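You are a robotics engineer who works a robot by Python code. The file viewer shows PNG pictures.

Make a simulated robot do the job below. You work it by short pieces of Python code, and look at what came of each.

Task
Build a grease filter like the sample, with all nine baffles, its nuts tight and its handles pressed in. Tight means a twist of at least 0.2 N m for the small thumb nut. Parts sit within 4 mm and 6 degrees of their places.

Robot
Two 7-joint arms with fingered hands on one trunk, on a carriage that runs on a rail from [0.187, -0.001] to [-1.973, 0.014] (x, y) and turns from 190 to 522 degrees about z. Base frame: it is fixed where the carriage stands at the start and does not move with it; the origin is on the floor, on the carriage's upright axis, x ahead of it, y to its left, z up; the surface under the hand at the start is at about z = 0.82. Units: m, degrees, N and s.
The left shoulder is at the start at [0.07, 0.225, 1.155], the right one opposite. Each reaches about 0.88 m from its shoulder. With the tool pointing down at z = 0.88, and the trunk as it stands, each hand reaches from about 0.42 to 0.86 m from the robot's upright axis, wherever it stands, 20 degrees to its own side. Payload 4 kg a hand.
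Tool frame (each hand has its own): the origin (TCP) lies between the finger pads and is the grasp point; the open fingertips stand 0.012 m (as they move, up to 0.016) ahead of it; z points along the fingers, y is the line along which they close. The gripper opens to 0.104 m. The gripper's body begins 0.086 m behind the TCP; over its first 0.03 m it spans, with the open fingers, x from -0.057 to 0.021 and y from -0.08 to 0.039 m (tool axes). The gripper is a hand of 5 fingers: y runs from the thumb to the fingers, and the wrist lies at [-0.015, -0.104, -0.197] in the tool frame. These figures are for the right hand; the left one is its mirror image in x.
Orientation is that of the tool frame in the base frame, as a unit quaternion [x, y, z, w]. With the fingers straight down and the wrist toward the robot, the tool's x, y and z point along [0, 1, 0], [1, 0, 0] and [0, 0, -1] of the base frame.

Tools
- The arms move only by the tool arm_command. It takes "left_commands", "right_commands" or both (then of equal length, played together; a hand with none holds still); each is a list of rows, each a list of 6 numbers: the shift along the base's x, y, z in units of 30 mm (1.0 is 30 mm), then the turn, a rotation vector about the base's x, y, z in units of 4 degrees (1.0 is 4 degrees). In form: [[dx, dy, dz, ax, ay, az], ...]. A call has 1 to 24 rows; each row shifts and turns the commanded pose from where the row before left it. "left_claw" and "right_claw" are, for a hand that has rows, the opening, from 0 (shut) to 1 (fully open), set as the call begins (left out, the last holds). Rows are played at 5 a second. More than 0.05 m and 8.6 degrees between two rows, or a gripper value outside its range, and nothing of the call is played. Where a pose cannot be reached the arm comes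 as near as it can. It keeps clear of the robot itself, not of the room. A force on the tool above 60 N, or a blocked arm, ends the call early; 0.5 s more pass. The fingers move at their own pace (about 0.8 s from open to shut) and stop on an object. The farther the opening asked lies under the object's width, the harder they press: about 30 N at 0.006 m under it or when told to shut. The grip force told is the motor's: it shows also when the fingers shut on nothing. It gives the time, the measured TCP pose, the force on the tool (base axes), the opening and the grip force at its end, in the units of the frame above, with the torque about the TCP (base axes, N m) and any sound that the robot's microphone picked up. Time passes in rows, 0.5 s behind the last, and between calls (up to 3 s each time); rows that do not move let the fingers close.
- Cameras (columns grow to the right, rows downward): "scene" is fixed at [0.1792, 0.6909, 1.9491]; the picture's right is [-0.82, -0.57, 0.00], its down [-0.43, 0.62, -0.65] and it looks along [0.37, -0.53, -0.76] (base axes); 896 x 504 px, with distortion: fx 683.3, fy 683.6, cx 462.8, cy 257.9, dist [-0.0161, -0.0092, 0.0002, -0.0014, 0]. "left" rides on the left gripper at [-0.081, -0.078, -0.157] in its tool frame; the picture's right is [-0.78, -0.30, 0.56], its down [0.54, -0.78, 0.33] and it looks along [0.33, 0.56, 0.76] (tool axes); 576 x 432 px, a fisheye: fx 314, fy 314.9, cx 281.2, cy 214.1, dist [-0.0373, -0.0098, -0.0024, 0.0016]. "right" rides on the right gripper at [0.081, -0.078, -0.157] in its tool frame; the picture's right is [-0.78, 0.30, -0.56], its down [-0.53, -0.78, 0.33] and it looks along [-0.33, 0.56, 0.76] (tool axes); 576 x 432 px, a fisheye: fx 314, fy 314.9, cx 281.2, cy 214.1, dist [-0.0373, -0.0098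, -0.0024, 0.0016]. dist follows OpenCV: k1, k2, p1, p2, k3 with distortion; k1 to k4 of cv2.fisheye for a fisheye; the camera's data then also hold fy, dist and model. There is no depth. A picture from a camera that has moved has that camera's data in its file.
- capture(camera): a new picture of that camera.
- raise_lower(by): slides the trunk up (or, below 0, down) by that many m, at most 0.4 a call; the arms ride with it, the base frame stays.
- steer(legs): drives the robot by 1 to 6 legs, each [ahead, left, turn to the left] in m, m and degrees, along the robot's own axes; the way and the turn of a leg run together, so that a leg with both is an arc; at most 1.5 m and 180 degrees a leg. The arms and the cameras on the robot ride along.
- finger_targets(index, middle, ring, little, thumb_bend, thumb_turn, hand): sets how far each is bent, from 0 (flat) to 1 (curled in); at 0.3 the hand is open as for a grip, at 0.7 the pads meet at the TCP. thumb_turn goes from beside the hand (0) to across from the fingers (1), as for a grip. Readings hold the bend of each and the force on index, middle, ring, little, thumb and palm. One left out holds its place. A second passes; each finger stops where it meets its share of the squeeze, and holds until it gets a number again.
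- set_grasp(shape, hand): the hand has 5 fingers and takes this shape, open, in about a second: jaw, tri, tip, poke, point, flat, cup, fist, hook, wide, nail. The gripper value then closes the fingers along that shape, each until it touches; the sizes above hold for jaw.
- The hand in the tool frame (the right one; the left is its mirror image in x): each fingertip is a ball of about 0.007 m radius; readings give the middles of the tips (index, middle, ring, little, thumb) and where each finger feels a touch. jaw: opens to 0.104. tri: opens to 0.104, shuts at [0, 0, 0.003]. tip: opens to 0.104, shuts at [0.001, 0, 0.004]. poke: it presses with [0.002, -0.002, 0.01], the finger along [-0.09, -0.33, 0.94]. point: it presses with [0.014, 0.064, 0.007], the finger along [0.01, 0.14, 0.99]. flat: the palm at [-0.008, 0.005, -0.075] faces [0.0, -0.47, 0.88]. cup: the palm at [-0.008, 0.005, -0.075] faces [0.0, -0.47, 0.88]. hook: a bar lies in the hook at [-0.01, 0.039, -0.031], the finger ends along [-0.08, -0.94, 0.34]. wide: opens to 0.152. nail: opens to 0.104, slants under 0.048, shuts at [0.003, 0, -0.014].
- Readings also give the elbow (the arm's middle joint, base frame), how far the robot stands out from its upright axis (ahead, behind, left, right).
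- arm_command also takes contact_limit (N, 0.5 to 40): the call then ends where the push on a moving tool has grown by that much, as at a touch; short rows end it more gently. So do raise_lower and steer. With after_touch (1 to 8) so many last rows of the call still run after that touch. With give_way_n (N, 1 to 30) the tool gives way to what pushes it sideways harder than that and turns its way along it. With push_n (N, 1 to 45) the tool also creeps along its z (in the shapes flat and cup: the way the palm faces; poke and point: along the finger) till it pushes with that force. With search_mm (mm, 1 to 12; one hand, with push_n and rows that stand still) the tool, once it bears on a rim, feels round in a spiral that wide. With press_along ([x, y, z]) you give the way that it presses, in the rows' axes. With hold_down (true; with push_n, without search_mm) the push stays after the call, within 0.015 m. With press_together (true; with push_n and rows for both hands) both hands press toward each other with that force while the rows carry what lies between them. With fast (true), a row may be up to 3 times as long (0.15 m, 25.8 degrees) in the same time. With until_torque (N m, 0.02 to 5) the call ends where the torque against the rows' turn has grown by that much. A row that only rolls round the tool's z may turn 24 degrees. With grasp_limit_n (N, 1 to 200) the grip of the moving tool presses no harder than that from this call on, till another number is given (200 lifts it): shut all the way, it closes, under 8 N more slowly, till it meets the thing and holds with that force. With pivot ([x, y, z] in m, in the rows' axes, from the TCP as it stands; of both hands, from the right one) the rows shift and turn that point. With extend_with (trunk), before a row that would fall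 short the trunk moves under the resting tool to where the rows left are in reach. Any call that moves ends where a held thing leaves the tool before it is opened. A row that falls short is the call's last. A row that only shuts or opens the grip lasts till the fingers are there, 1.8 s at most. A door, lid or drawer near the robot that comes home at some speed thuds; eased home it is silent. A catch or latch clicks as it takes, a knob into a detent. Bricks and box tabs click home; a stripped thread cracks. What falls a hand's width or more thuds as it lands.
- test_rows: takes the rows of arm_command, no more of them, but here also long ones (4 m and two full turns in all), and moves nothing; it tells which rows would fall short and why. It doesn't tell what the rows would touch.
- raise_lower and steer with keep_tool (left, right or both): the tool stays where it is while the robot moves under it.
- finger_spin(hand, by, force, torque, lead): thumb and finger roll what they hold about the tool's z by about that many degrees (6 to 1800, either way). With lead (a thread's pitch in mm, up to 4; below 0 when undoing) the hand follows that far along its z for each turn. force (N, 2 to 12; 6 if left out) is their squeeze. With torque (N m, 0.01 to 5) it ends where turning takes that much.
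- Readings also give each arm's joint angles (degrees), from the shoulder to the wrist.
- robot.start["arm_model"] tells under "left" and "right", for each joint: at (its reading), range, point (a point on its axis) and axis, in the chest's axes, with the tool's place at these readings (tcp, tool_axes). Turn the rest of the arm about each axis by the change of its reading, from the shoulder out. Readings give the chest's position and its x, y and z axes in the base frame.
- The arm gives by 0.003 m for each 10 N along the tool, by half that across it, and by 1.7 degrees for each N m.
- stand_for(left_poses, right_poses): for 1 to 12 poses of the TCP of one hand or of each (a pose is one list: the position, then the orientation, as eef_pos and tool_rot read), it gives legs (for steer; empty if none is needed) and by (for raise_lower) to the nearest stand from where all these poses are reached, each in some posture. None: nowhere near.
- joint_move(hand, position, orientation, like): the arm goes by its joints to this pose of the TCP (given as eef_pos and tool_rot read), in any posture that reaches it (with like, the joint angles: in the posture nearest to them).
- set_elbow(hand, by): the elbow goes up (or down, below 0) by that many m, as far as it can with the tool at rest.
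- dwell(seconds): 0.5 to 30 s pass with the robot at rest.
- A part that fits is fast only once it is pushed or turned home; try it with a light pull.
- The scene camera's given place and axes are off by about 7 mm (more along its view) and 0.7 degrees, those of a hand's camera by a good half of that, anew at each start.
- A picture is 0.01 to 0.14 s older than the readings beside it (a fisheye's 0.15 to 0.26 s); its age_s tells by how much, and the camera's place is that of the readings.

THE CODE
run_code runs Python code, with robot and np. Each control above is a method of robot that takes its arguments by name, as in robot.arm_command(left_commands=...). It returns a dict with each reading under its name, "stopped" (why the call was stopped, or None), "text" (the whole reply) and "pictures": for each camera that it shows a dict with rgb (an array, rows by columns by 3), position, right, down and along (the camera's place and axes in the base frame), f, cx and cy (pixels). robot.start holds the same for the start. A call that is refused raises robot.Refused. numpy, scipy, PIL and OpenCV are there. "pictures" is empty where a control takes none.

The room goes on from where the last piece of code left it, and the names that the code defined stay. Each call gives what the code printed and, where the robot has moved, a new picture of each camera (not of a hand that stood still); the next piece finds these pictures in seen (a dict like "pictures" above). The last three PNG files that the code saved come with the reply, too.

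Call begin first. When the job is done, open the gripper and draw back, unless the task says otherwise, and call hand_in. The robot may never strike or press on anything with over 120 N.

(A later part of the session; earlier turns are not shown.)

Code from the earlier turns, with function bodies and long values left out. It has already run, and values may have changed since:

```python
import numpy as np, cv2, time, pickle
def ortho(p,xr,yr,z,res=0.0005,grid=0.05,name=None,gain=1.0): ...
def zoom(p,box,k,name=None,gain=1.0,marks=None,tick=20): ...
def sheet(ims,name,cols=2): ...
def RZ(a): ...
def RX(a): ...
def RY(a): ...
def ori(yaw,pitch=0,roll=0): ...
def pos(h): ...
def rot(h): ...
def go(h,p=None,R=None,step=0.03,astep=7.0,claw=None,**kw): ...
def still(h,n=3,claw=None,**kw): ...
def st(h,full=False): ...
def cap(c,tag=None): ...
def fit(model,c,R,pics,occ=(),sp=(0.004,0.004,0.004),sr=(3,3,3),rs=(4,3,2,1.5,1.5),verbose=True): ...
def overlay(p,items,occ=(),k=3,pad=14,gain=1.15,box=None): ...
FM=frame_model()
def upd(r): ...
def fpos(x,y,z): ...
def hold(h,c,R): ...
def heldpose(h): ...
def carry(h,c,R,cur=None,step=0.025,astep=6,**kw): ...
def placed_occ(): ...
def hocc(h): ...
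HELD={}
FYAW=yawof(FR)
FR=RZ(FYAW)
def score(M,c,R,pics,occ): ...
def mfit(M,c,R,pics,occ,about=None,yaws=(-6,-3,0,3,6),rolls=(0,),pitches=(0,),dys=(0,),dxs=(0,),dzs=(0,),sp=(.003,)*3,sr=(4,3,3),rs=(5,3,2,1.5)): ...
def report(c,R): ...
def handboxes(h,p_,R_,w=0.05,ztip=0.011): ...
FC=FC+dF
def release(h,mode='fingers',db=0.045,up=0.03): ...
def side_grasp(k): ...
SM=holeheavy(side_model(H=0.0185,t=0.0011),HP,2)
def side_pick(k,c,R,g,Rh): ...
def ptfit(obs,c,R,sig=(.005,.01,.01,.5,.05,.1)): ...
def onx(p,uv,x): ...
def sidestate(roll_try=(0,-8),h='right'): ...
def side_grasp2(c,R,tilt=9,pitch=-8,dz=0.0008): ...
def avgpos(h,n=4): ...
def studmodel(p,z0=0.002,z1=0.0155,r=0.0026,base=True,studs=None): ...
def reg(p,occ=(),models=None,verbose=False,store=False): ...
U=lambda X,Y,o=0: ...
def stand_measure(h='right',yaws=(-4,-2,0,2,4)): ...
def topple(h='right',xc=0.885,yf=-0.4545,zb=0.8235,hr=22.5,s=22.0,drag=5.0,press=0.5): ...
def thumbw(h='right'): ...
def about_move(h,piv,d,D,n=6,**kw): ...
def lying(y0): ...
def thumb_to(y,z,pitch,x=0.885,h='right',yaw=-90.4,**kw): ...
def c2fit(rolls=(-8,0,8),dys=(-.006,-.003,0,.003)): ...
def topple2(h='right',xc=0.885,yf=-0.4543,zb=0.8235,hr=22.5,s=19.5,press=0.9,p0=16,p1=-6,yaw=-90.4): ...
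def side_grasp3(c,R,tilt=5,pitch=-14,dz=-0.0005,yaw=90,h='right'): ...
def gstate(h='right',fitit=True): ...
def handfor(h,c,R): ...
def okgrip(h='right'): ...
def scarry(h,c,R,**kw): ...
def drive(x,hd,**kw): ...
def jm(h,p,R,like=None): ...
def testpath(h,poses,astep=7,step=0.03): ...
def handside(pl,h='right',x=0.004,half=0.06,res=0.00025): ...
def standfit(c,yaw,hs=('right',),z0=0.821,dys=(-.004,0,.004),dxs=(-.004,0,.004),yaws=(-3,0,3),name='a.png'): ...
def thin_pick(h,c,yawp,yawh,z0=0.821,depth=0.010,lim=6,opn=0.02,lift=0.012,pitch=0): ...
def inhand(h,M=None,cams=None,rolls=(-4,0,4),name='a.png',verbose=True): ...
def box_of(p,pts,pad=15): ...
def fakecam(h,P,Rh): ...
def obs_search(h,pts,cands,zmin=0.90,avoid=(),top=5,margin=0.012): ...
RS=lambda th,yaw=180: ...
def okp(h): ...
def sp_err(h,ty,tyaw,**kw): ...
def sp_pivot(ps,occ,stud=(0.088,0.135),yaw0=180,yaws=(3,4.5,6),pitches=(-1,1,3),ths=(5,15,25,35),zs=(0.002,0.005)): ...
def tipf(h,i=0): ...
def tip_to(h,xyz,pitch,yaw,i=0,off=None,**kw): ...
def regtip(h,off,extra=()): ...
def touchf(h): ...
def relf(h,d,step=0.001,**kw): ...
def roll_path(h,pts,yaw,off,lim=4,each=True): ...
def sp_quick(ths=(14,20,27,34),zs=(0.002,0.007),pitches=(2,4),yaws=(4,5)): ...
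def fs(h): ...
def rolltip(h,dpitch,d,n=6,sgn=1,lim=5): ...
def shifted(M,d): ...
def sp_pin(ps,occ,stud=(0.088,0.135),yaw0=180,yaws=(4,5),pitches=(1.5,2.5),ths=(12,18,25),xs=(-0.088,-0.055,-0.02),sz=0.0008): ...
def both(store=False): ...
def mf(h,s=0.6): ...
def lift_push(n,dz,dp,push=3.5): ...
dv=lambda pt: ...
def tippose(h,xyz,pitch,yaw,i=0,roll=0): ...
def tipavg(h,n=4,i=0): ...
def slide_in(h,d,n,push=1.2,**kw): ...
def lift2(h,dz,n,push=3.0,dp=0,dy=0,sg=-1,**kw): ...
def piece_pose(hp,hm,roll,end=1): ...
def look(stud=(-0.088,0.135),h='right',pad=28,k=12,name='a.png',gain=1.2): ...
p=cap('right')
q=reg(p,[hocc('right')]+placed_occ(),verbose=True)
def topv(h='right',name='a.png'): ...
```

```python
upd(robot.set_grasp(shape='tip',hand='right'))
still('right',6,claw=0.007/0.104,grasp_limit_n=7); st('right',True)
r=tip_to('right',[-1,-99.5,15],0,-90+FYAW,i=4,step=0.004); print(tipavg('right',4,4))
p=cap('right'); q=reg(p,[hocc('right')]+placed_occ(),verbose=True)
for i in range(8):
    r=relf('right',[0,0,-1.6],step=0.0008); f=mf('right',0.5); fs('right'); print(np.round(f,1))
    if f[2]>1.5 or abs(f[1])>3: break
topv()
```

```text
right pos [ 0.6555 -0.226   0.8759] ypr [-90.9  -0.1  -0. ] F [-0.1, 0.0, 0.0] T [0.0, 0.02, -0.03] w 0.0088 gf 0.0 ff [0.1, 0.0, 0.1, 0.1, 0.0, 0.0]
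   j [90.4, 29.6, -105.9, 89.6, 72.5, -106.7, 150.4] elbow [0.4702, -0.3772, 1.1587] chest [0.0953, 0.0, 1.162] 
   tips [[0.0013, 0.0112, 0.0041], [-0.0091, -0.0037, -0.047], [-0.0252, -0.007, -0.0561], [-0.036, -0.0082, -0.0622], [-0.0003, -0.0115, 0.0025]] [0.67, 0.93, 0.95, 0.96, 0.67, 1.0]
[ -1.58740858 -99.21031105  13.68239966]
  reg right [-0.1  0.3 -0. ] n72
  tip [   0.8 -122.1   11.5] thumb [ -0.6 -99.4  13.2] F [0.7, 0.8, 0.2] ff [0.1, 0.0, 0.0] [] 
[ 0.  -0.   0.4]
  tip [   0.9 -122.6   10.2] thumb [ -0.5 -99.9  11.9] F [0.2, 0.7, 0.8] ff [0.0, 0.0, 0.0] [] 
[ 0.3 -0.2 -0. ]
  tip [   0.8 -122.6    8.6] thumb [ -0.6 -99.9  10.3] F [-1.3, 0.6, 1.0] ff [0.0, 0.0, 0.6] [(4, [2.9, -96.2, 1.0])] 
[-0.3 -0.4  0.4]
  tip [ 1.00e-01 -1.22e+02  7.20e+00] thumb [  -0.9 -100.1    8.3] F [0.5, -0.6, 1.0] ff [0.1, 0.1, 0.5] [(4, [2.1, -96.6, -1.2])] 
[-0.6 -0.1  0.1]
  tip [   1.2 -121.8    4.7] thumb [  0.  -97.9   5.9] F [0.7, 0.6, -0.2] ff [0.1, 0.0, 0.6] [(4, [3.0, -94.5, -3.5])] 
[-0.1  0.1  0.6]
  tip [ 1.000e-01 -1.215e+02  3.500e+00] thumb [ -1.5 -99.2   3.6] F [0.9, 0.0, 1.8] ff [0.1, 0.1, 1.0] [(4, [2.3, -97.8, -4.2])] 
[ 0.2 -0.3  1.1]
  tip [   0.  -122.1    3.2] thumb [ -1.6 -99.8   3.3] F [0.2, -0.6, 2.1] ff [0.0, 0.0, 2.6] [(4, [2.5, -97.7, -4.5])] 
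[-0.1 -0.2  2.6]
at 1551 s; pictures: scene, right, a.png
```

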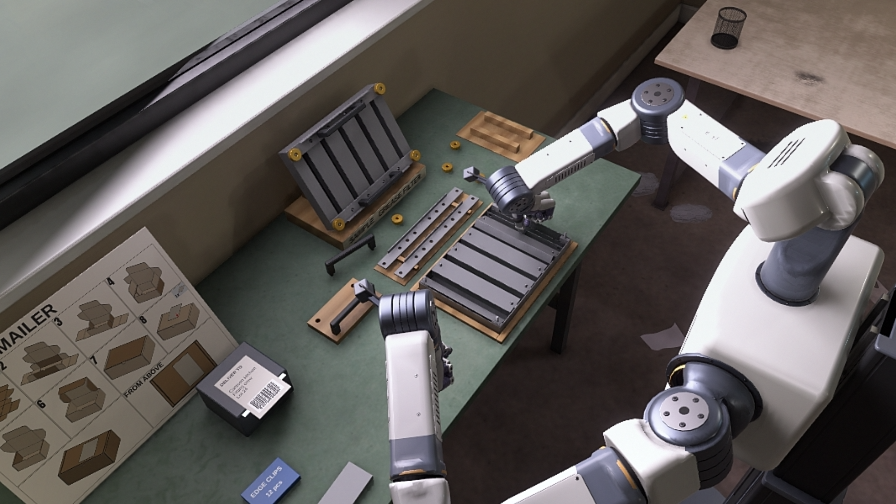

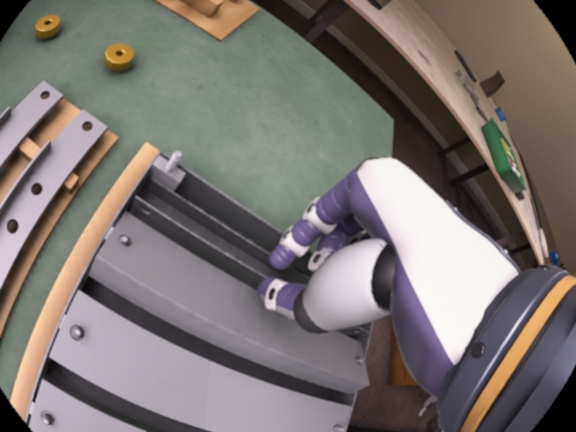

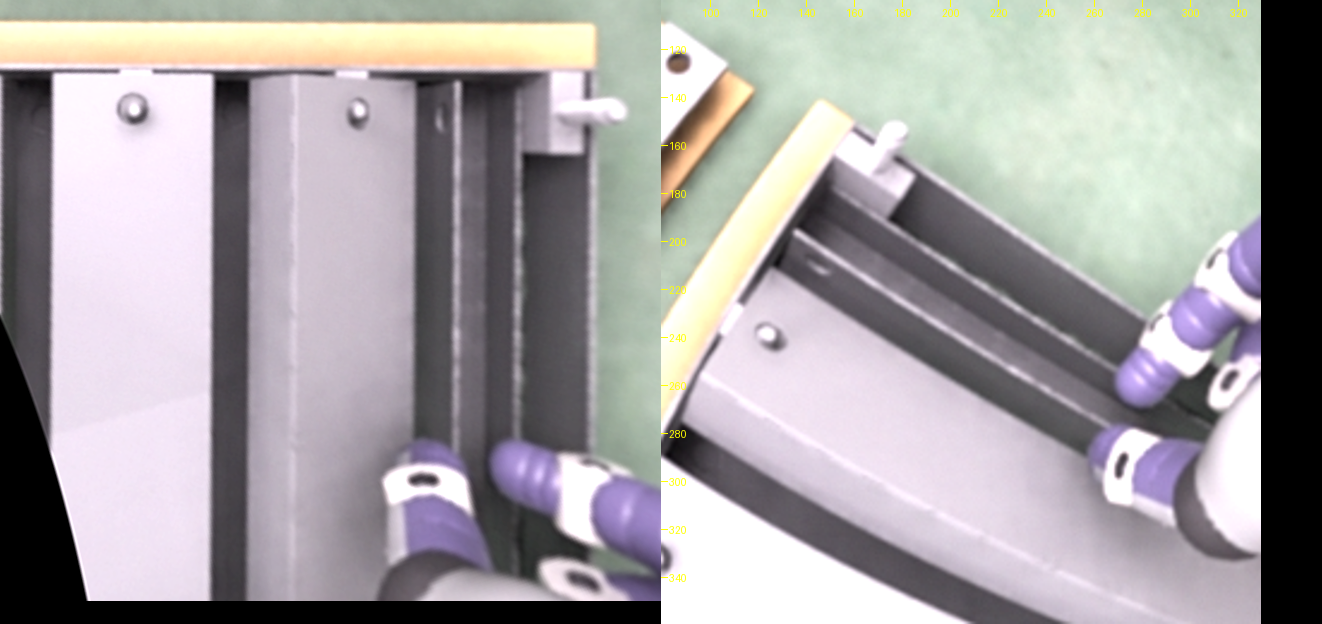

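```python
for d in ([0,-2,0.3],[0,-2,-0.3],[0,-1.3,-1.6],[0,-0.8,-2.0],[0,-0.3,-2.0]):
    r=relf('right',d,step=0.0007); f=mf('right',0.5); fs('right'); print(np.round(f,1))
    if f[2]>3.5 or abs(f[1])>3: break
topv()
```

```text
tip [  -1.7 -124.5    1.2] thumb [  -2.9 -101.2    2.5] F [0.1, 0.0, 0.0] ff [0.0, 0.0, 0.6] [(4, [-0.1, -102.5, -4.9])] 
[ 0.2 -0.2  0.6]
  tip [  -0.6 -126.1    2. ] thumb [  -2.1 -103.8    3.2] F [0.4, 0.5, 0.7] ff [0.0, 0.0, 1.1] [(4, [0.2, -103.5, -0.7])] 
[0.2 0.1 0. ]
  tip [  -0.2 -126.9    0.9] thumb [  -1.3 -104.1    1.3] F [0.0, -1.3, 0.3] ff [0.0, 0.1, 0.6] [(4, [0.4, -103.0, -1.7])] 
[0.1 0.5 0.2]
  tip [  -0.2 -128.3   -2.1] thumb [  -1.6 -105.8   -0.9] F [0.3, -0.6, -0.4] ff [0.0, 0.0, 0.9] [(4, [0.7, -106.6, -3.7])] 
[0.3 0.4 0.6]
  tip [  -0.2 -128.3   -3.7] thumb [  -1.2 -106.1   -2.9] F [0.1, -0.3, 2.2] ff [0.2, 0.0, 2.6] [(4, [0.6, -104.7, -5.3])] 
[ 0.2 -0.7  1.9]
at 1559 s; pictures: scene, right, a.png
```

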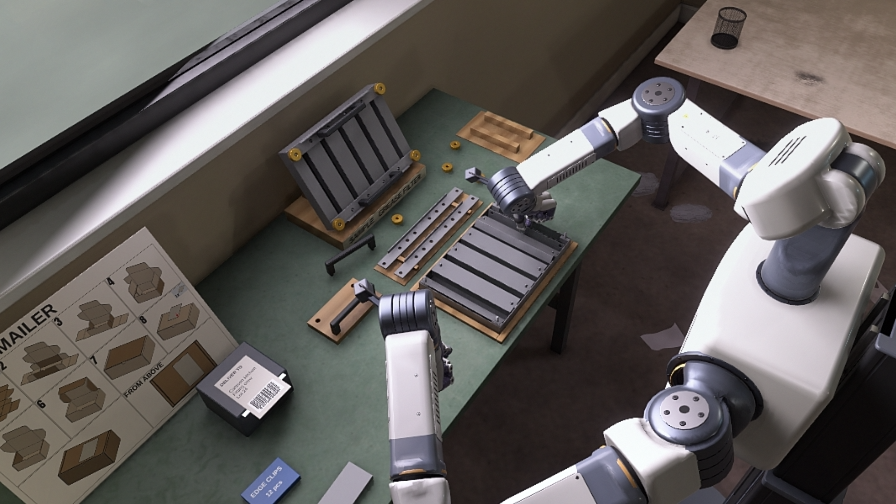

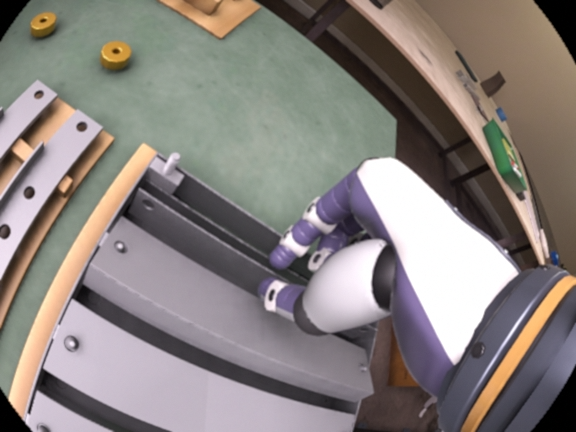

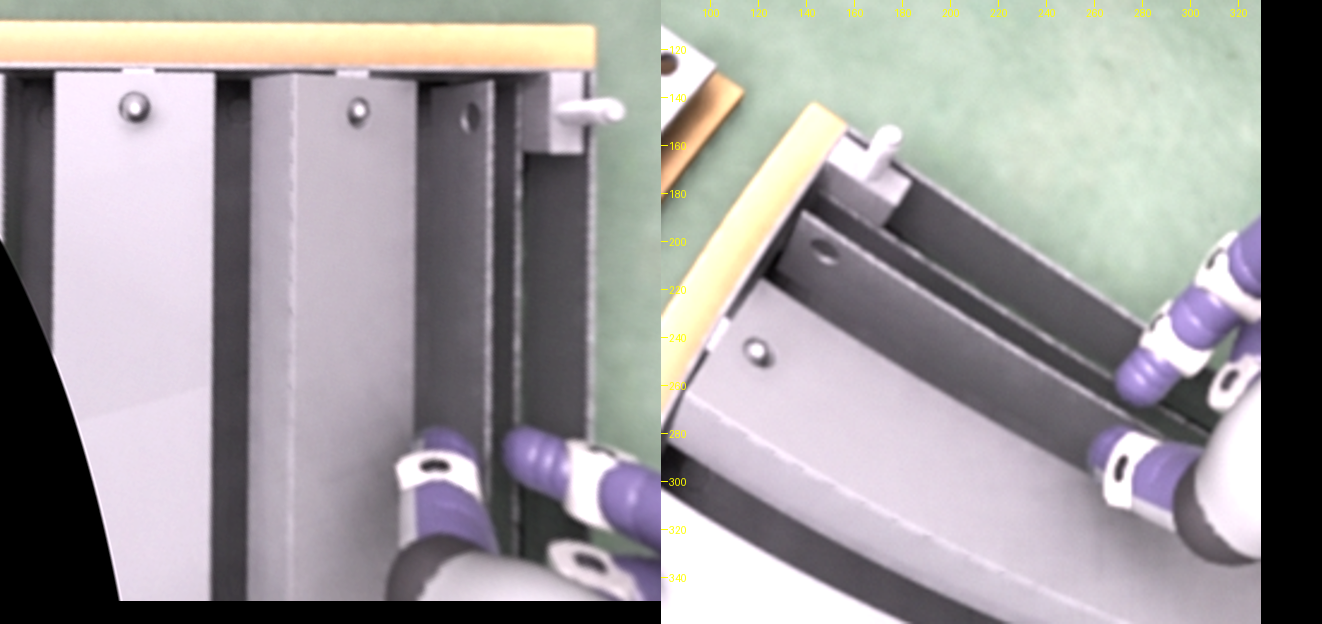

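```python
relf('right',[0,0,0.6],step=0.001)
still('right',10,claw=0.0,grasp_limit_n=7); fs('right'); st('right',True); print(mf('right'))
topv()
```

```text
tip [  -1.1 -125.5   -2.5] thumb [  -2.2 -110.1   -1. ] F [-0.4, -2.4, 2.0] ff [4.8, 0.0, 1.7] [(0, [-0.2, -126.0, -8.8]), (4, [-2.4, -116.6, -4.0])] beta -85 r 6.4
right pos [ 0.6518 -0.234   0.8505] ypr [-90.9  -0.    0. ] F [-0.4, -2.4, 2.0] T [-0.06, 0.03, 0.0] w 0.0066 gf 5.1 ff [4.8, 0.0, 0.0, 0.0, 1.7, 0.0]
   j [88.2, 30.0, -107.6, 89.1, 70.7, -104.1, 151.1] elbow [0.4707, -0.379, 1.1508] chest [0.0948, -0.0009, 1.1656] 
   tips [[0.0012, 0.0077, 0.0027], [-0.0085, -0.0038, -0.0553], [-0.0246, -0.0057, -0.0614], [-0.0362, -0.0076, -0.0684], [0.0, -0.0076, 0.0012]] [0.7, 0.98, 1.0, 1.0, 0.68, 1.0]
[ 0.25 -2.23  2.51]
at 1563 s; pictures: scene, a.png
```

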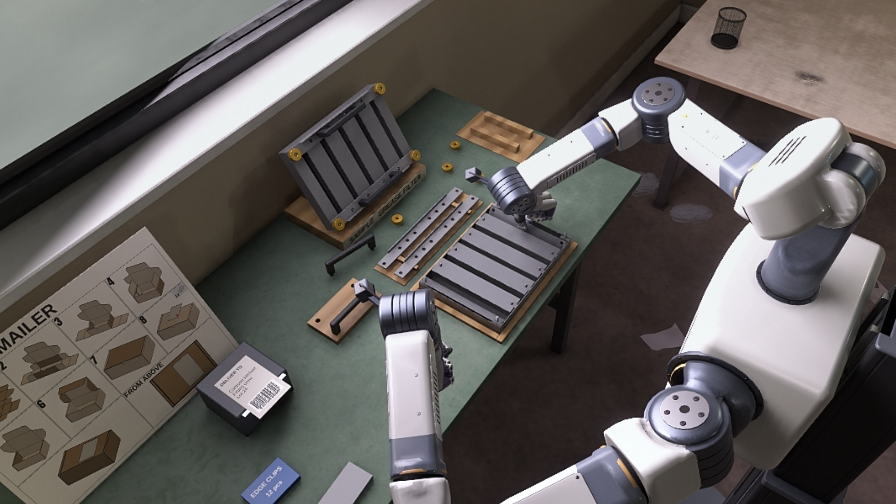

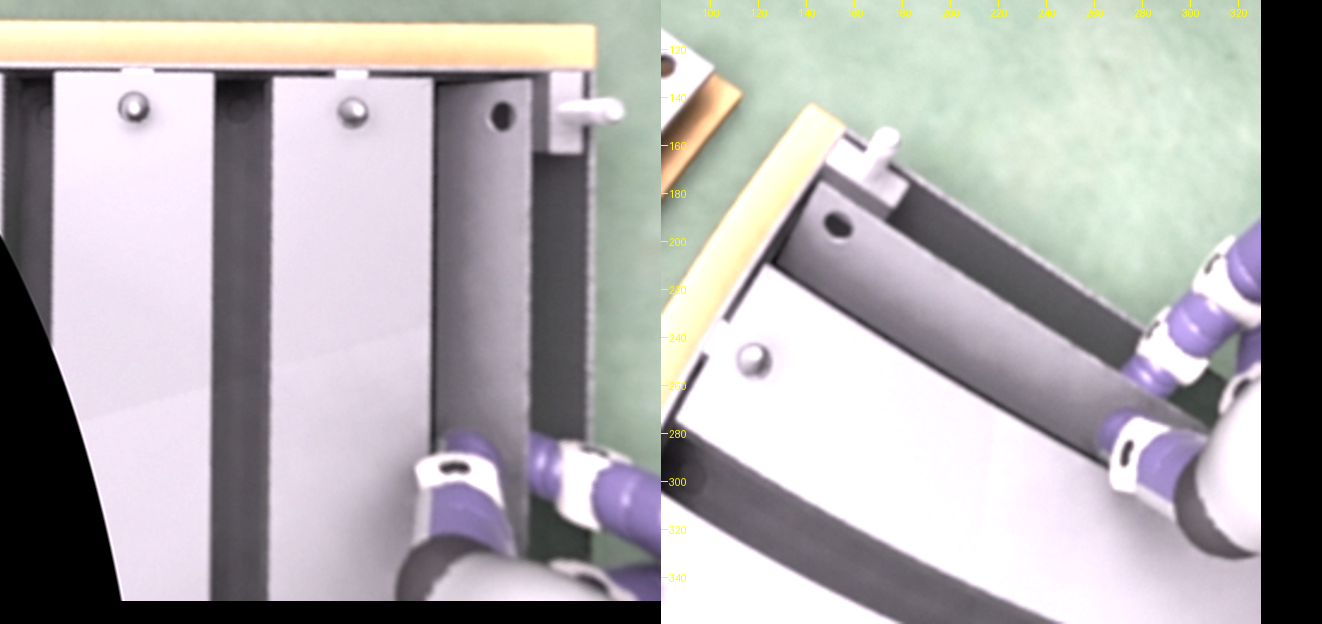

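```python
r=relf('right',[0,0,2],step=0.0007); fs('right'); print(mf('right'))
go('right',pos('right')+[0,0.001,0.003],ori(-90.6,-6),step=0.0008,astep=1.2); fs('right'); st('right',True); print(mf('right'))
topv()
```

```text
tip [   0.9 -124.9   -1.1] thumb [   0.8 -111.6    0. ] F [0.8, 0.5, -0.6] ff [3.7, 0.0, 4.1] [(0, [0.8, -120.4, 0.9]), (4, [-0.1, -116.4, -1.7])] beta 24 r 4.9
[-0.07  0.78 -0.91]
  tip [   1.1 -119.5    1.7] thumb [  -0.2 -110.3    5.3] F [-0.7, 0.2, -0.6] ff [5.0, 0.1, 4.8] [(0, [0.7, -116.0, 3.4]), (4, [-0.1, -115.8, 3.3])] beta 26 r 4.0
right pos [ 0.6532 -0.232   0.8563] ypr [-90.4  -5.6   0.4] F [-0.7, 0.2, -0.6] T [-0.01, 0.02, -0.01] w 0.0025 gf 6.8 ff [5.0, 0.1, 0.0, 0.0, 4.8, 0.1]
   j [88.2, 33.6, -105.1, 91.3, 71.8, -100.8, 149.4] elbow [0.4574, -0.4, 1.152] chest [0.0952, -0.0006, 1.1656] 
   tips [[0.0019, 0.0042, 0.004], [-0.0084, -0.0014, -0.0583], [-0.0251, -0.0039, -0.066], [-0.037, -0.0052, -0.0698], [0.0006, -0.0053, 0.0013]] [0.7, 1.0, 1.0, 1.0, 0.69, 1.0]
[ 0.26 -0.05 -0.88]
at 1567 s; pictures: scene, right, a.png
```

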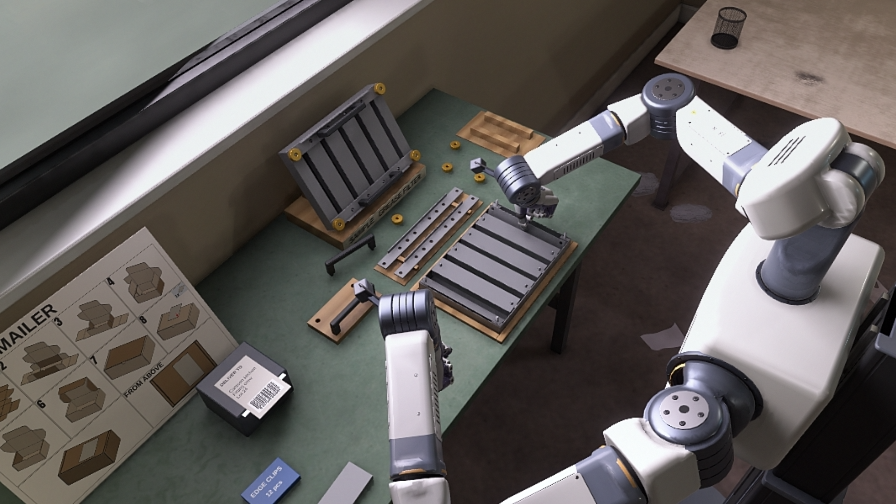

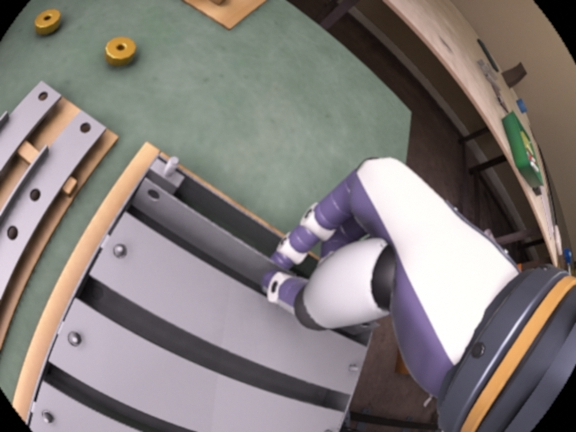

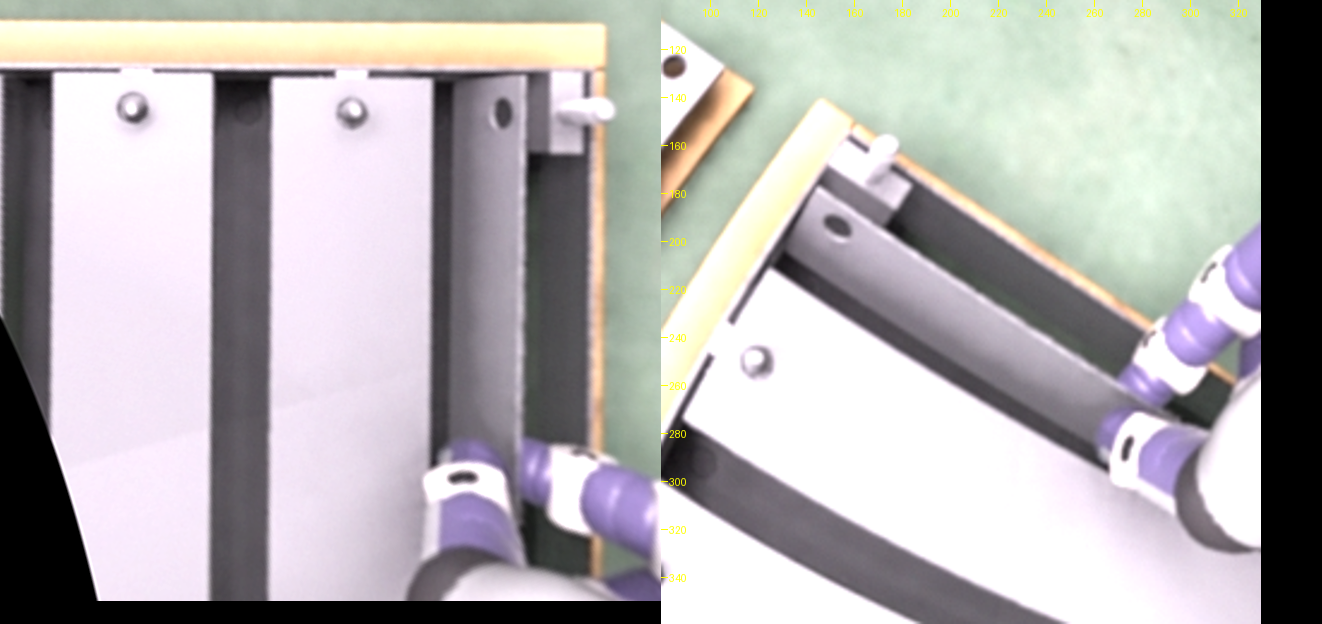

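```python
def c1fit(c0,R0_,cams=('right',),rolls=(-5,0,5),name='a.png',pitches=(-1.5,0,1.5),dys=(-0.002,0,0.002),k=3):
    occ=[hocc('left'),hocc('right')]+placed_occ()
    big=[((-0.1,-0.012,-0.022),(0.1,0.024,0.004))]
    ps=[reg(cap(h),occ+[(c0,R0_,big)],verbose=True) for h in cams]
    occ2=occ+[(FC,FR,FM['B'])]
    c,R=mfit(SM,c0,R0_,ps,occ2,yaws=(0,),rolls=rolls,pitches=pitches,dys=dys,sp=(.002,.003,.003),sr=(6,3,3),rs=(4,3,2,1.5))
    print('score %.2f'%score(SM,c,R,ps,occ2)); report(c,R)
    for s in (1,-1): print('   hole',s,np.round(RZ(FYAW).T@(c+R@np.array([0.088*s,0,0])-FC)*1e3,1))
    if name: sheet([overlay(p,[(SM,c,R)],occ=occ2,k=k,gain=1.3) for p in ps],name,len(ps))
    return c,R
c,R=c1fit(fpos(-0.001,-0.115,0.0035),RZ(FYAW)@RX(-90+17))
hold('right',c,R); print(np.round(HELD['right'][0]*1e3,1))
```

```text
reg right [ 0.4  0.7 -0.1] n39
  fit c [ 0.6537 -0.2344  0.8524] ypr [ -0.57  -0.17 -69.17] n 167 inl 0.73 sd [0.22 1.01 2.53] [0.98 1.28 0.53]
score 0.73
  in frame (mm) x -0.3 y -118.1 z 2.1 yaw,pitch,roll [ -0.16  -0.17 -69.17]
   hole 1 [  87.7 -118.3    2.4]
   hole -1 [ -88.3 -117.8    1.9]
[0.5 2.6 3.7]
at 1567 s; pictures: a.png
```

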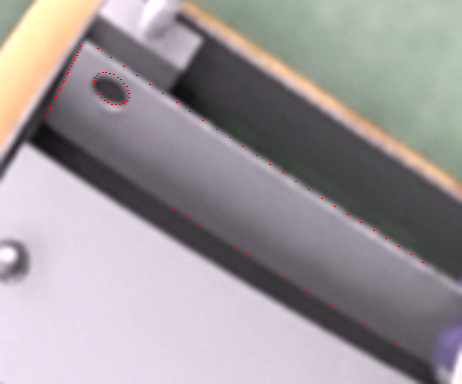

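```python
def SRp(x,y,z,tilt,yaw=0,pit=0): return fpos(x*1e-3,y*1e-3,z*1e-3),RZ(FYAW+yaw)@RY(pit)@RX(-90+tilt)
r=carry('right',*SRp(-0.3,-117,16,25),step=0.002,astep=1.5,contact_limit=3); fs('right')
if not r['stopped']:
    r=carry('right',*SRp(-0.3,-118,30,35),step=0.002,astep=2,contact_limit=3); fs('right')
    c,R=c1fit(*heldpose('right')); hold('right',c,R); print(np.round(HELD['right'][0]*1e3,1))
    print(testpath('right',[handfor('right',*SRp(0,-135,29,76))]))
```

```text
tip [   1.1 -118.7   15.2] thumb [  -0.3 -109.8   19.5] F [-0.6, 0.8, 0.1] ff [5.0, 0.0, 4.8] [(0, [-0.3, -115.9, 17.8]), (4, [-0.4, -114.4, 17.4])] beta 43 r 4.0
  tip [  -0.  -119.6   30. ] thumb [  -1.3 -111.6   35.8] F [-0.2, -0.1, -1.1] ff [5.1, 0.0, 4.7] [(0, [-1.1, -116.4, 31.5]), (4, [-0.7, -116.2, 32.8])] beta 25 r 3.7
  reg right [ 1.8 -1.2  0. ] n25
  fit c [ 0.6524 -0.2337  0.8824] ypr [  3.15  -3.18 -59.95] n 167 inl 0.78 sd [0.2  0.37 2.64] [0.81 1.18 0.26]
score 0.78
  in frame (mm) x -1.7 y -117.5 z 32.1 yaw,pitch,roll [  3.55  -3.18 -59.95]
   hole 1 [  86. -112.   37.]
   hole -1 [ -89.4 -122.9   27.2]
[0.2 1.5 2.8]
every row is in reach
right fingertips at the last pose, as now bent (base frame): [[0.657, -0.251, 0.874], [0.648, -0.305, 0.907], [0.632, -0.311, 0.913], [0.62, -0.314, 0.917], [0.656, -0.248, 0.885]]
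at 1571 s; pictures: scene, right, a.png
```

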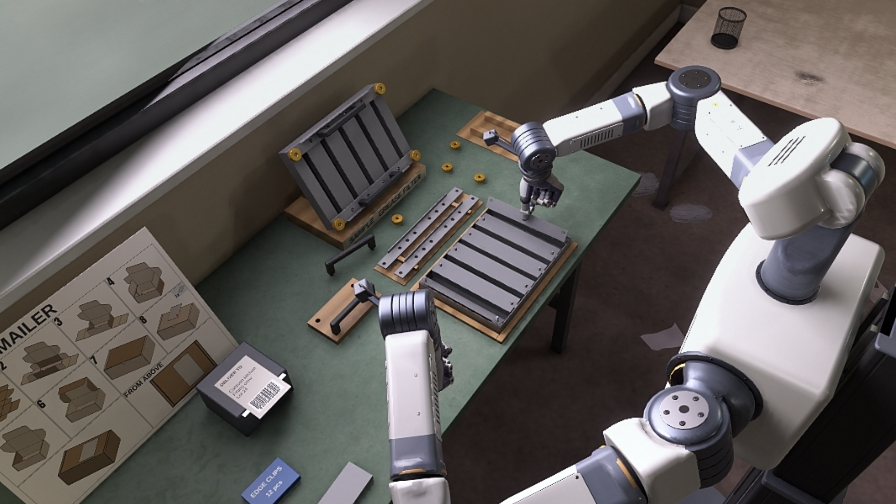

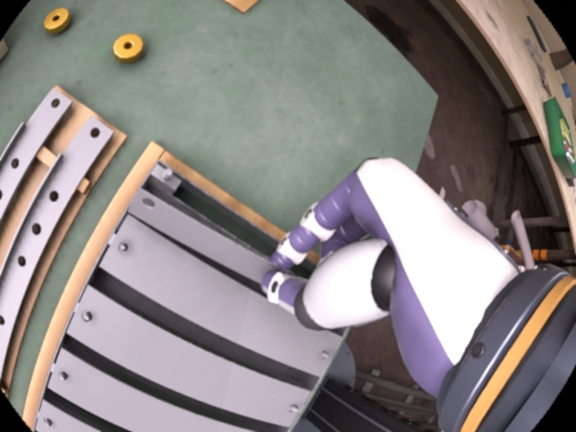

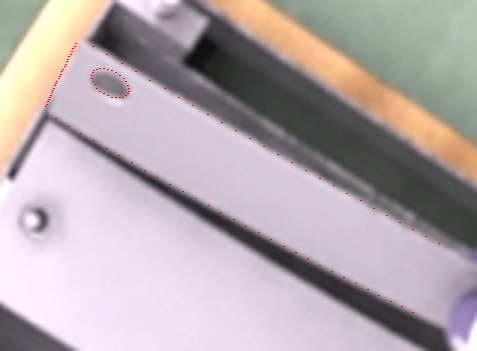

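```python
pth=[([0.60,0.12,1.0],ori(40,-15)),([0.64,0.04,0.99],ori(-10,0)),([0.66,-0.04,0.95],ori(-40,0))]
t=testpath('left',pth)
```

```text
at 1571 s; pictures: scene
```

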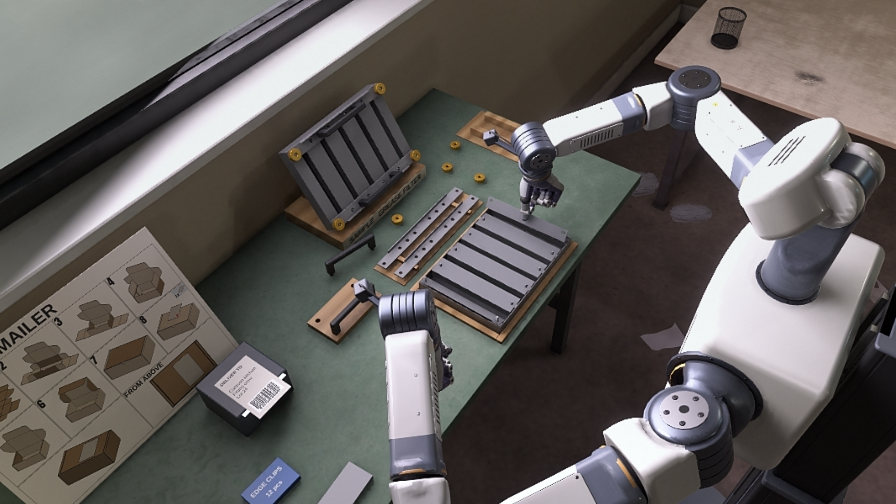

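```python
print(t)
if 'every row is in reach' in t:
    for P,Rr in pth:
        r=go('left',P,Rr,step=0.02,astep=6)
        if r['stopped']: break
    st('left',True); fs('right')
    still('right',2)
    c,R=c1fit(*heldpose('right'),cams=('left','right'))
```

```text
every row is in reach
left fingertips at the last pose, as now bent (base frame): [[0.665, -0.044, 0.945], [0.665, -0.03, 1.001], [0.673, -0.016, 1.009], [0.68, -0.007, 1.014], [0.66, -0.038, 0.946]]
left pos [ 0.6598 -0.0405  0.9498] ypr [-39.9  -0.4   0. ] F [0.0, 0.3, 0.5] T [-0.03, 0.01, 0.01] w 0.0001 gf 2.4 ff [0.0, 0.1, 0.0, 0.1, 0.1, 0.1]
   j [87.3, 23.3, -89.9, 97.7, 64.3, -60.0, 40.9] elbow [0.4852, 0.342, 1.1526] chest [0.095, 0.0001, 1.1669] 
   tips [[-0.001, 0.005, 0.0033], [0.0081, -0.0036, -0.0522], [0.0253, -0.0067, -0.0608], [0.0361, -0.0075, -0.0651], [0.0004, -0.0037, 0.0034]] [0.69, 0.96, 0.98, 0.99, 0.7, 1.0]
  tip [  -0.2 -121.5   28.3] thumb [  -1.  -111.5   35. ] F [0.5, 0.8, -0.8] ff [4.4, 0.0, 4.0] [(0, [-0.3, -116.8, 31.7]), (4, [-0.6, -115.7, 31.2])] beta 36 r 5.8
  reg left [ 1.6 -0.2  0.1] n77
  reg right [ 1.8 -1.3 -0.2] n25
  fit c [ 0.652  -0.2345  0.882 ] ypr [  3.7   -3.19 -59.8 ] n 483 inl 0.72 sd [0.12 0.34 0.48] [0.66 0.33 0.27]
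score 0.84
  in frame (mm) x -2.0 y -118.3 z 31.7 yaw,pitch,roll [  4.1   -3.19 -59.8 ]
   hole 1 [  85.6 -112.    36.6]
   hole -1 [ -89.7 -124.5   26.9]
at 1577 s; pictures: scene, left, a.png
```

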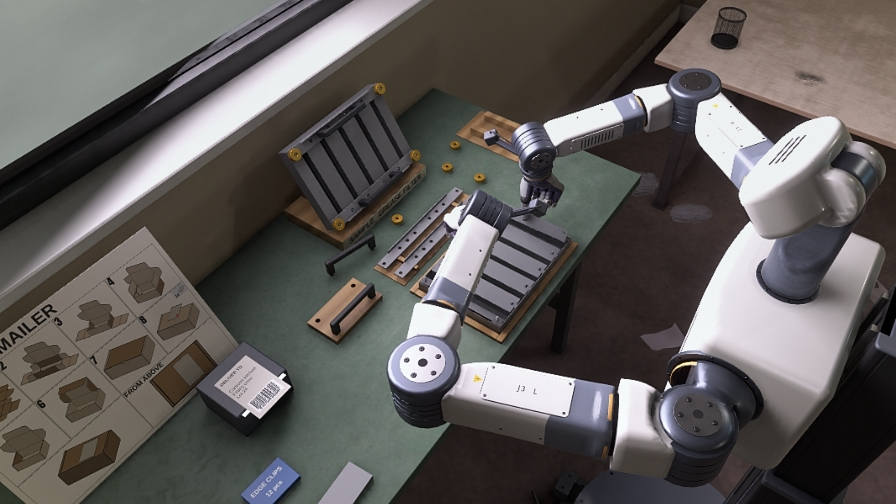

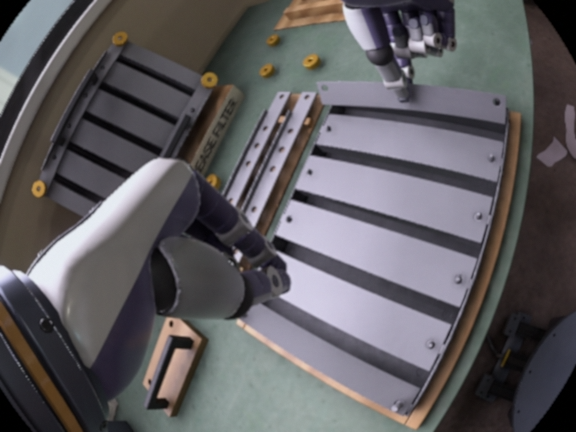

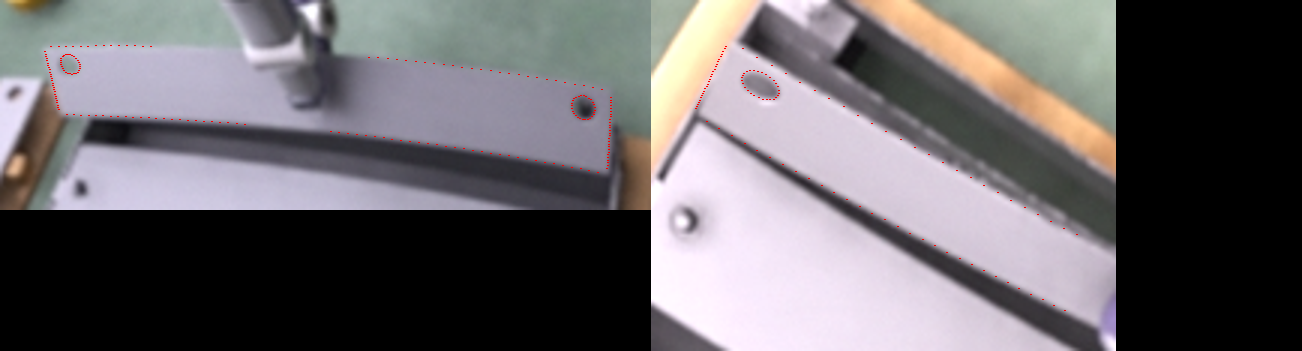

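```python
hold('right',c,R)
r=carry('right',*SRp(0,-126,34,54),step=0.002,astep=2,contact_limit=3); fs('right'); st('right')
still('right',2); c,R=c1fit(*heldpose('right'),cams=('left','right'),name=None); hold('right',c,R)
r=carry('right',*SRp(0,-135,31,75),step=0.002,astep=2,contact_limit=3); fs('right'); st('right',True)
still('right',2); c,R=c1fit(*heldpose('right'),cams=('left','right')); hold('right',c,R)
```

```text
tip [   2.5 -129.1   29.1] thumb [   2.8 -122.6   39.3] F [0.7, -1.0, -0.5] ff [5.2, 0.1, 4.6] [(0, [2.7, -126.3, 33.6]), (4, [2.6, -126.0, 35.1])] beta 58 r 5.3
right pos [ 0.6557 -0.2436  0.8869] ypr [-97.3 -43.2  -5.7] F [0.7, -1.0, -0.5] T [-0.01, -0.01, 0.03] w 0.0025 gf 6.7 ff [5.2, 0.1, 0.0, 0.0, 4.6, 0.0]
  reg left [ 1.9 -0.3  0.2] n77
  reg right [ 2.5 -0.5 -0.4] n69
  fit c [ 0.6543 -0.2418  0.8854] ypr [ -0.45   0.09 -39.4 ] n 514 inl 0.84 sd [0.11 0.2  0.28] [0.59 0.2  0.16]
score 0.88
  in frame (mm) x 0.3 y -125.5 z 35.1 yaw,pitch,roll [ -0.05   0.09 -39.4 ]
   hole 1 [  88.3 -125.6   35. ]
   hole -1 [ -87.7 -125.4   35.3]
  tip [   1.8 -135.    25.3] thumb [   2.1 -133.2   37.3] F [-0.5, 0.2, -0.2] ff [5.3, 0.1, 4.5] [(0, [2.7, -134.6, 29.9]), (4, [2.1, -134.4, 32.6])] beta 85 r 4.6
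right pos [ 0.655  -0.2527  0.8832] ypr [-103.   -67.2  -13. ] F [-0.5, 0.2, -0.2] T [-0.05, 0.05, 0.02] w 0.0025 gf 7.3 ff [5.3, 0.1, 0.0, 0.0, 4.5, 0.0]
   j [70.3, 57.3, -80.1, 80.7, 111.6, -74.6, 108.9] elbow [0.3516, -0.5001, 1.1057] chest [0.0943, 0.0003, 1.1704] 
   tips [[0.0014, 0.0064, 0.0042], [-0.0084, -0.0014, -0.0583], [-0.0251, -0.0039, -0.066], [-0.037, -0.0052, -0.0698], [0.0006, -0.0053, 0.0013]] [0.7, 1.0, 1.0, 1.0, 0.69, 1.0]
  reg left [ 1.9 -0.4  0.2] n77
  reg right [2.7 0.1 0. ] n97
  fit c [ 0.6538 -0.2515  0.8812] ypr [  0.27  -0.68 -17.13] n 574 inl 0.76 sd [0.13 0.23 0.28] [0.66 0.2  0.18]
score 0.80
  in frame (mm) x -0.1 y -135.2 z 31.0 yaw,pitch,roll [  0.67  -0.68 -17.13]
   hole 1 [  87.9 -134.2   32. ]
   hole -1 [ -88.1 -136.2   29.9]
at 1585 s; pictures: scene, right, a.png
```

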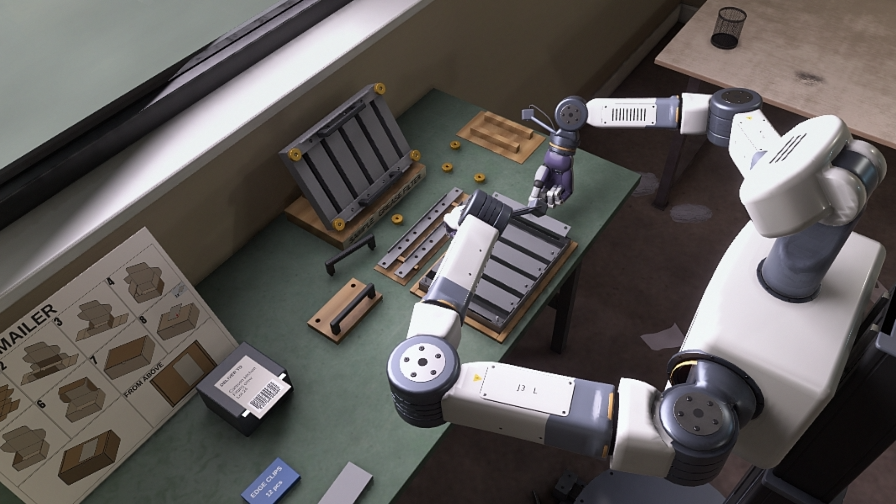

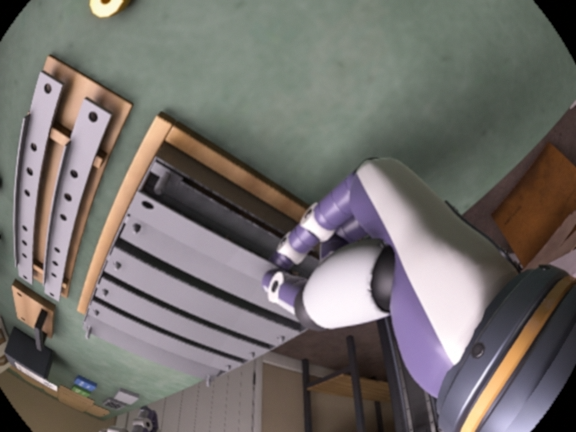

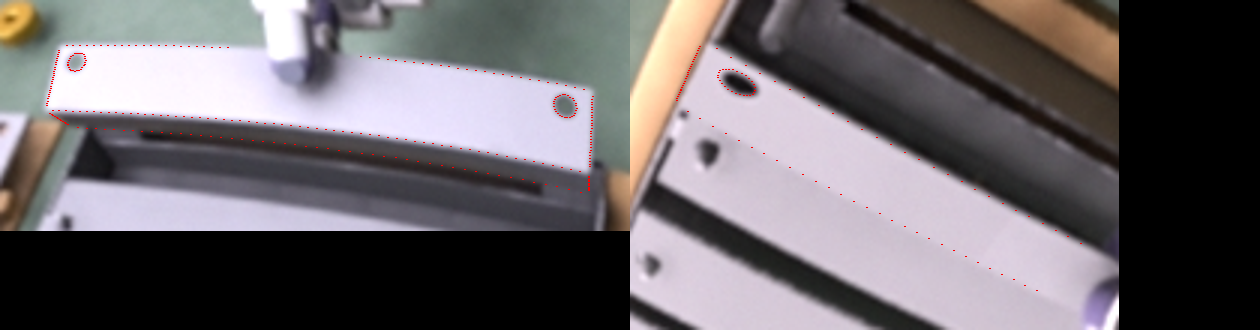

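```python
r=go('left',[0.70,-0.135,0.945],ori(-15,0),step=0.015,astep=5,contact_limit=4)
def c1step(x,y,z,tilt,name='a.png'):
    r=carry('right',*SRp(x,y,z,tilt),step=0.0012,astep=1,contact_limit=2.5); fs('right')
    still('right',2); c,R=c1fit(*heldpose('right'),cams=('left','right'),rolls=(-2,2),pitches=(-0.7,0.7),dys=(-0.001,0.001),name=name); hold('right',c,R); return c,R
c,R=c1step(0,-135,26,74,None)
c,R=c1step(0,-135,23,74)
```

```text
tip [   2.3 -134.4   18.8] thumb [   2.7 -132.9   30.8] F [-0.2, 0.5, -0.8] ff [5.3, 0.0, 4.5] [(0, [1.9, -133.7, 24.3]), (4, [2.1, -134.2, 25.4])] beta 83 r 5.6
  reg left [ 0.2 -0.2  0. ] n27
  reg right [2.1 0.1 0.2] n102
  fit c [ 0.6553 -0.2509  0.8759] ypr [ -0.29   0.06 -15.06] n 505 inl 0.79 sd [0.16 0.1  0.32] [0.64 0.27 0.09]
score 0.79
  in frame (mm) x 1.4 y -134.7 z 25.6 yaw,pitch,roll [  0.12   0.06 -15.06]
   hole 1 [  89.4 -134.5   25.5]
   hole -1 [ -86.6 -134.8   25.7]
  tip [   1.3 -133.    16.8] thumb [   1.7 -131.4   28.8] F [0.7, -0.2, -1.1] ff [5.3, 0.0, 4.5] [(0, [1.5, -131.9, 22.2]), (4, [1.4, -132.8, 23.2])] beta 79 r 5.5
  reg left [ 1.8 -0.3 -0. ] n27
  reg right [ 1.6 -0.1  0.1] n102
  fit c [ 0.6533 -0.2502  0.8747] ypr [ -1.12   2.32 -17.37] n 503 inl 0.71 sd [0.16 0.17 0.66] [1.2  0.46 0.11]
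score 0.74
  in frame (mm) x -0.7 y -134.0 z 24.5 yaw,pitch,roll [ -0.72   2.32 -17.37]
   hole 1 [  87.3 -135.1   20.9]
   hole -1 [ -88.6 -132.9   28. ]
at 1593 s; pictures: scene, right, left, a.png
```

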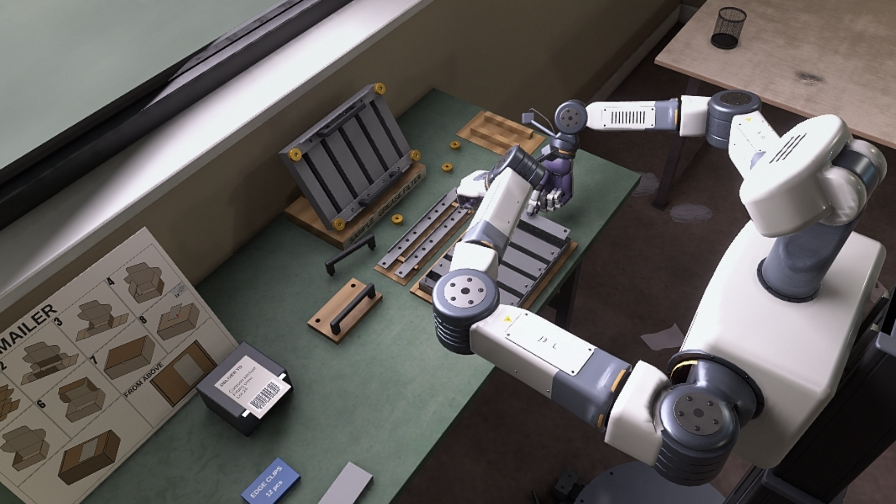

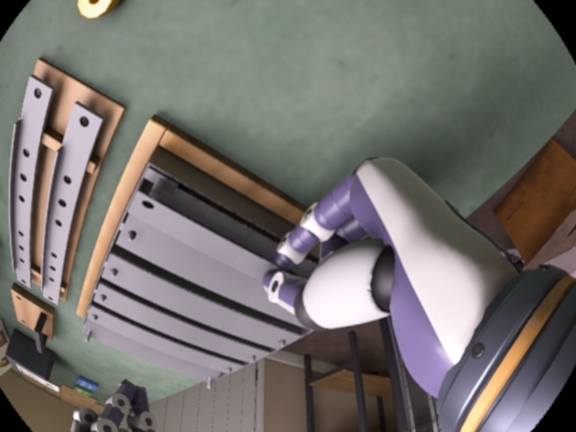

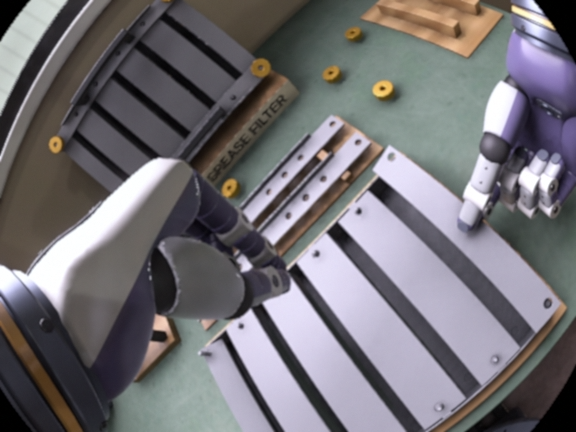

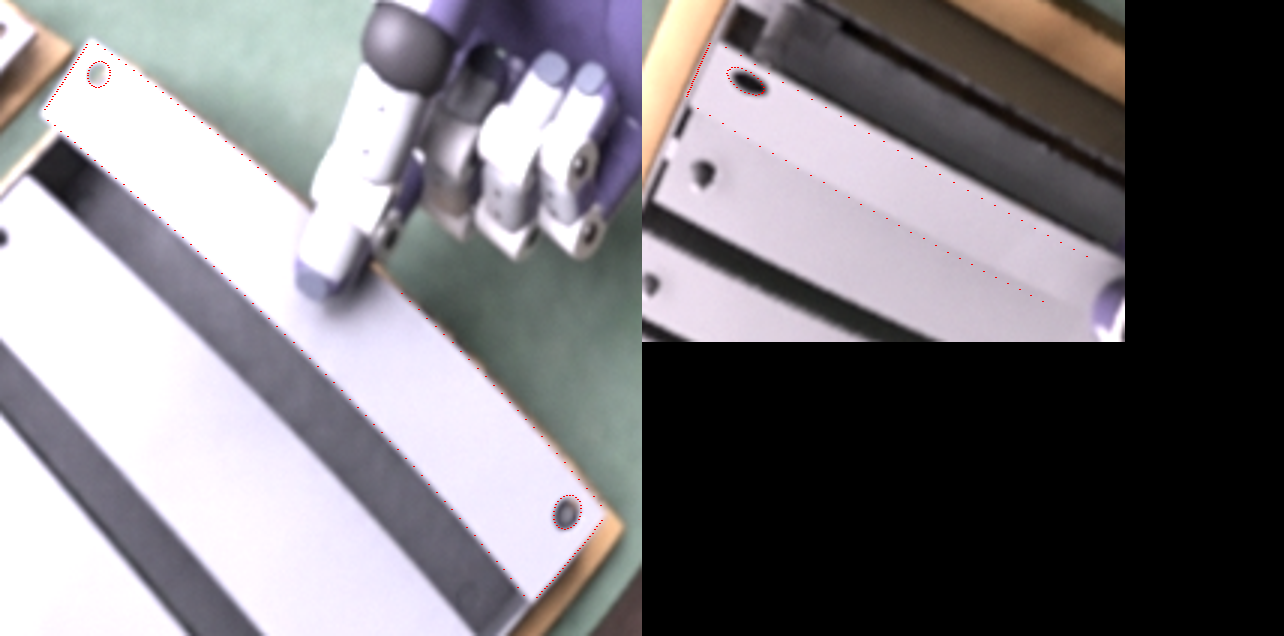

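```python
def c1look(guess,name='a.png'):
    occ=[hocc('right')]+[handboxes('left',pos('left'),rot('left'),0.0)]+placed_occ()
    c0,R0_=guess; big=[((-0.098,-0.008,-0.02),(0.098,0.021,0.001))]
    ps=[reg(cap(h),occ+[(c0,R0_,big)],verbose=True) for h in ('left','right')]
    occ2=occ+[(FC,FR,FM['B'])]
    c,R=fit(SM,c0,R0_,ps,occ=occ2,sp=(.0015,.0015,.0015),sr=(2,0.7,1),rs=(3,2,1.5,1.5),verbose=False)
    print('score %.2f'%score(SM,c,R,ps,occ2)); report(c,R)
    ims=[]
    for s in (1,-1):
        H=c+R@np.array([0.088*s,0,0]); S=fpos(0.088*s,-0.135,0.018)
        print('   hole',s,np.round(RZ(FYAW).T@(H-FC)*1e3,1))
        ims.append(zoom(ps[0],box_of(ps[0],[H],pad=17),16,gain=1.05,marks=[H,S],tick=0))
    H=c+R@np.array([0.088,0,0]); ims.append(zoom(ps[1],box_of(ps[1],[H],pad=27),10,gain=1.3,marks=[H,fpos(0.088,-0.135,0.018)],tick=0))
    sheet(ims,name,3); return c,R
c,R=c1look(SRp(0,-134.5,23,74)); hold('right',c,R)
```

```text
reg left [-1.5 -0.1 -0. ] n27
  reg right [ 1.6 -0.3  0. ] n112
score 0.65
  in frame (mm) x 1.4 y -134.5 z 22.4 yaw,pitch,roll [ -0.19  -0.18 -16.54]
   hole 1 [  89.4 -134.8   22.7]
   hole -1 [ -86.6 -134.2   22.2]
at 1593 s; pictures: a.png
```

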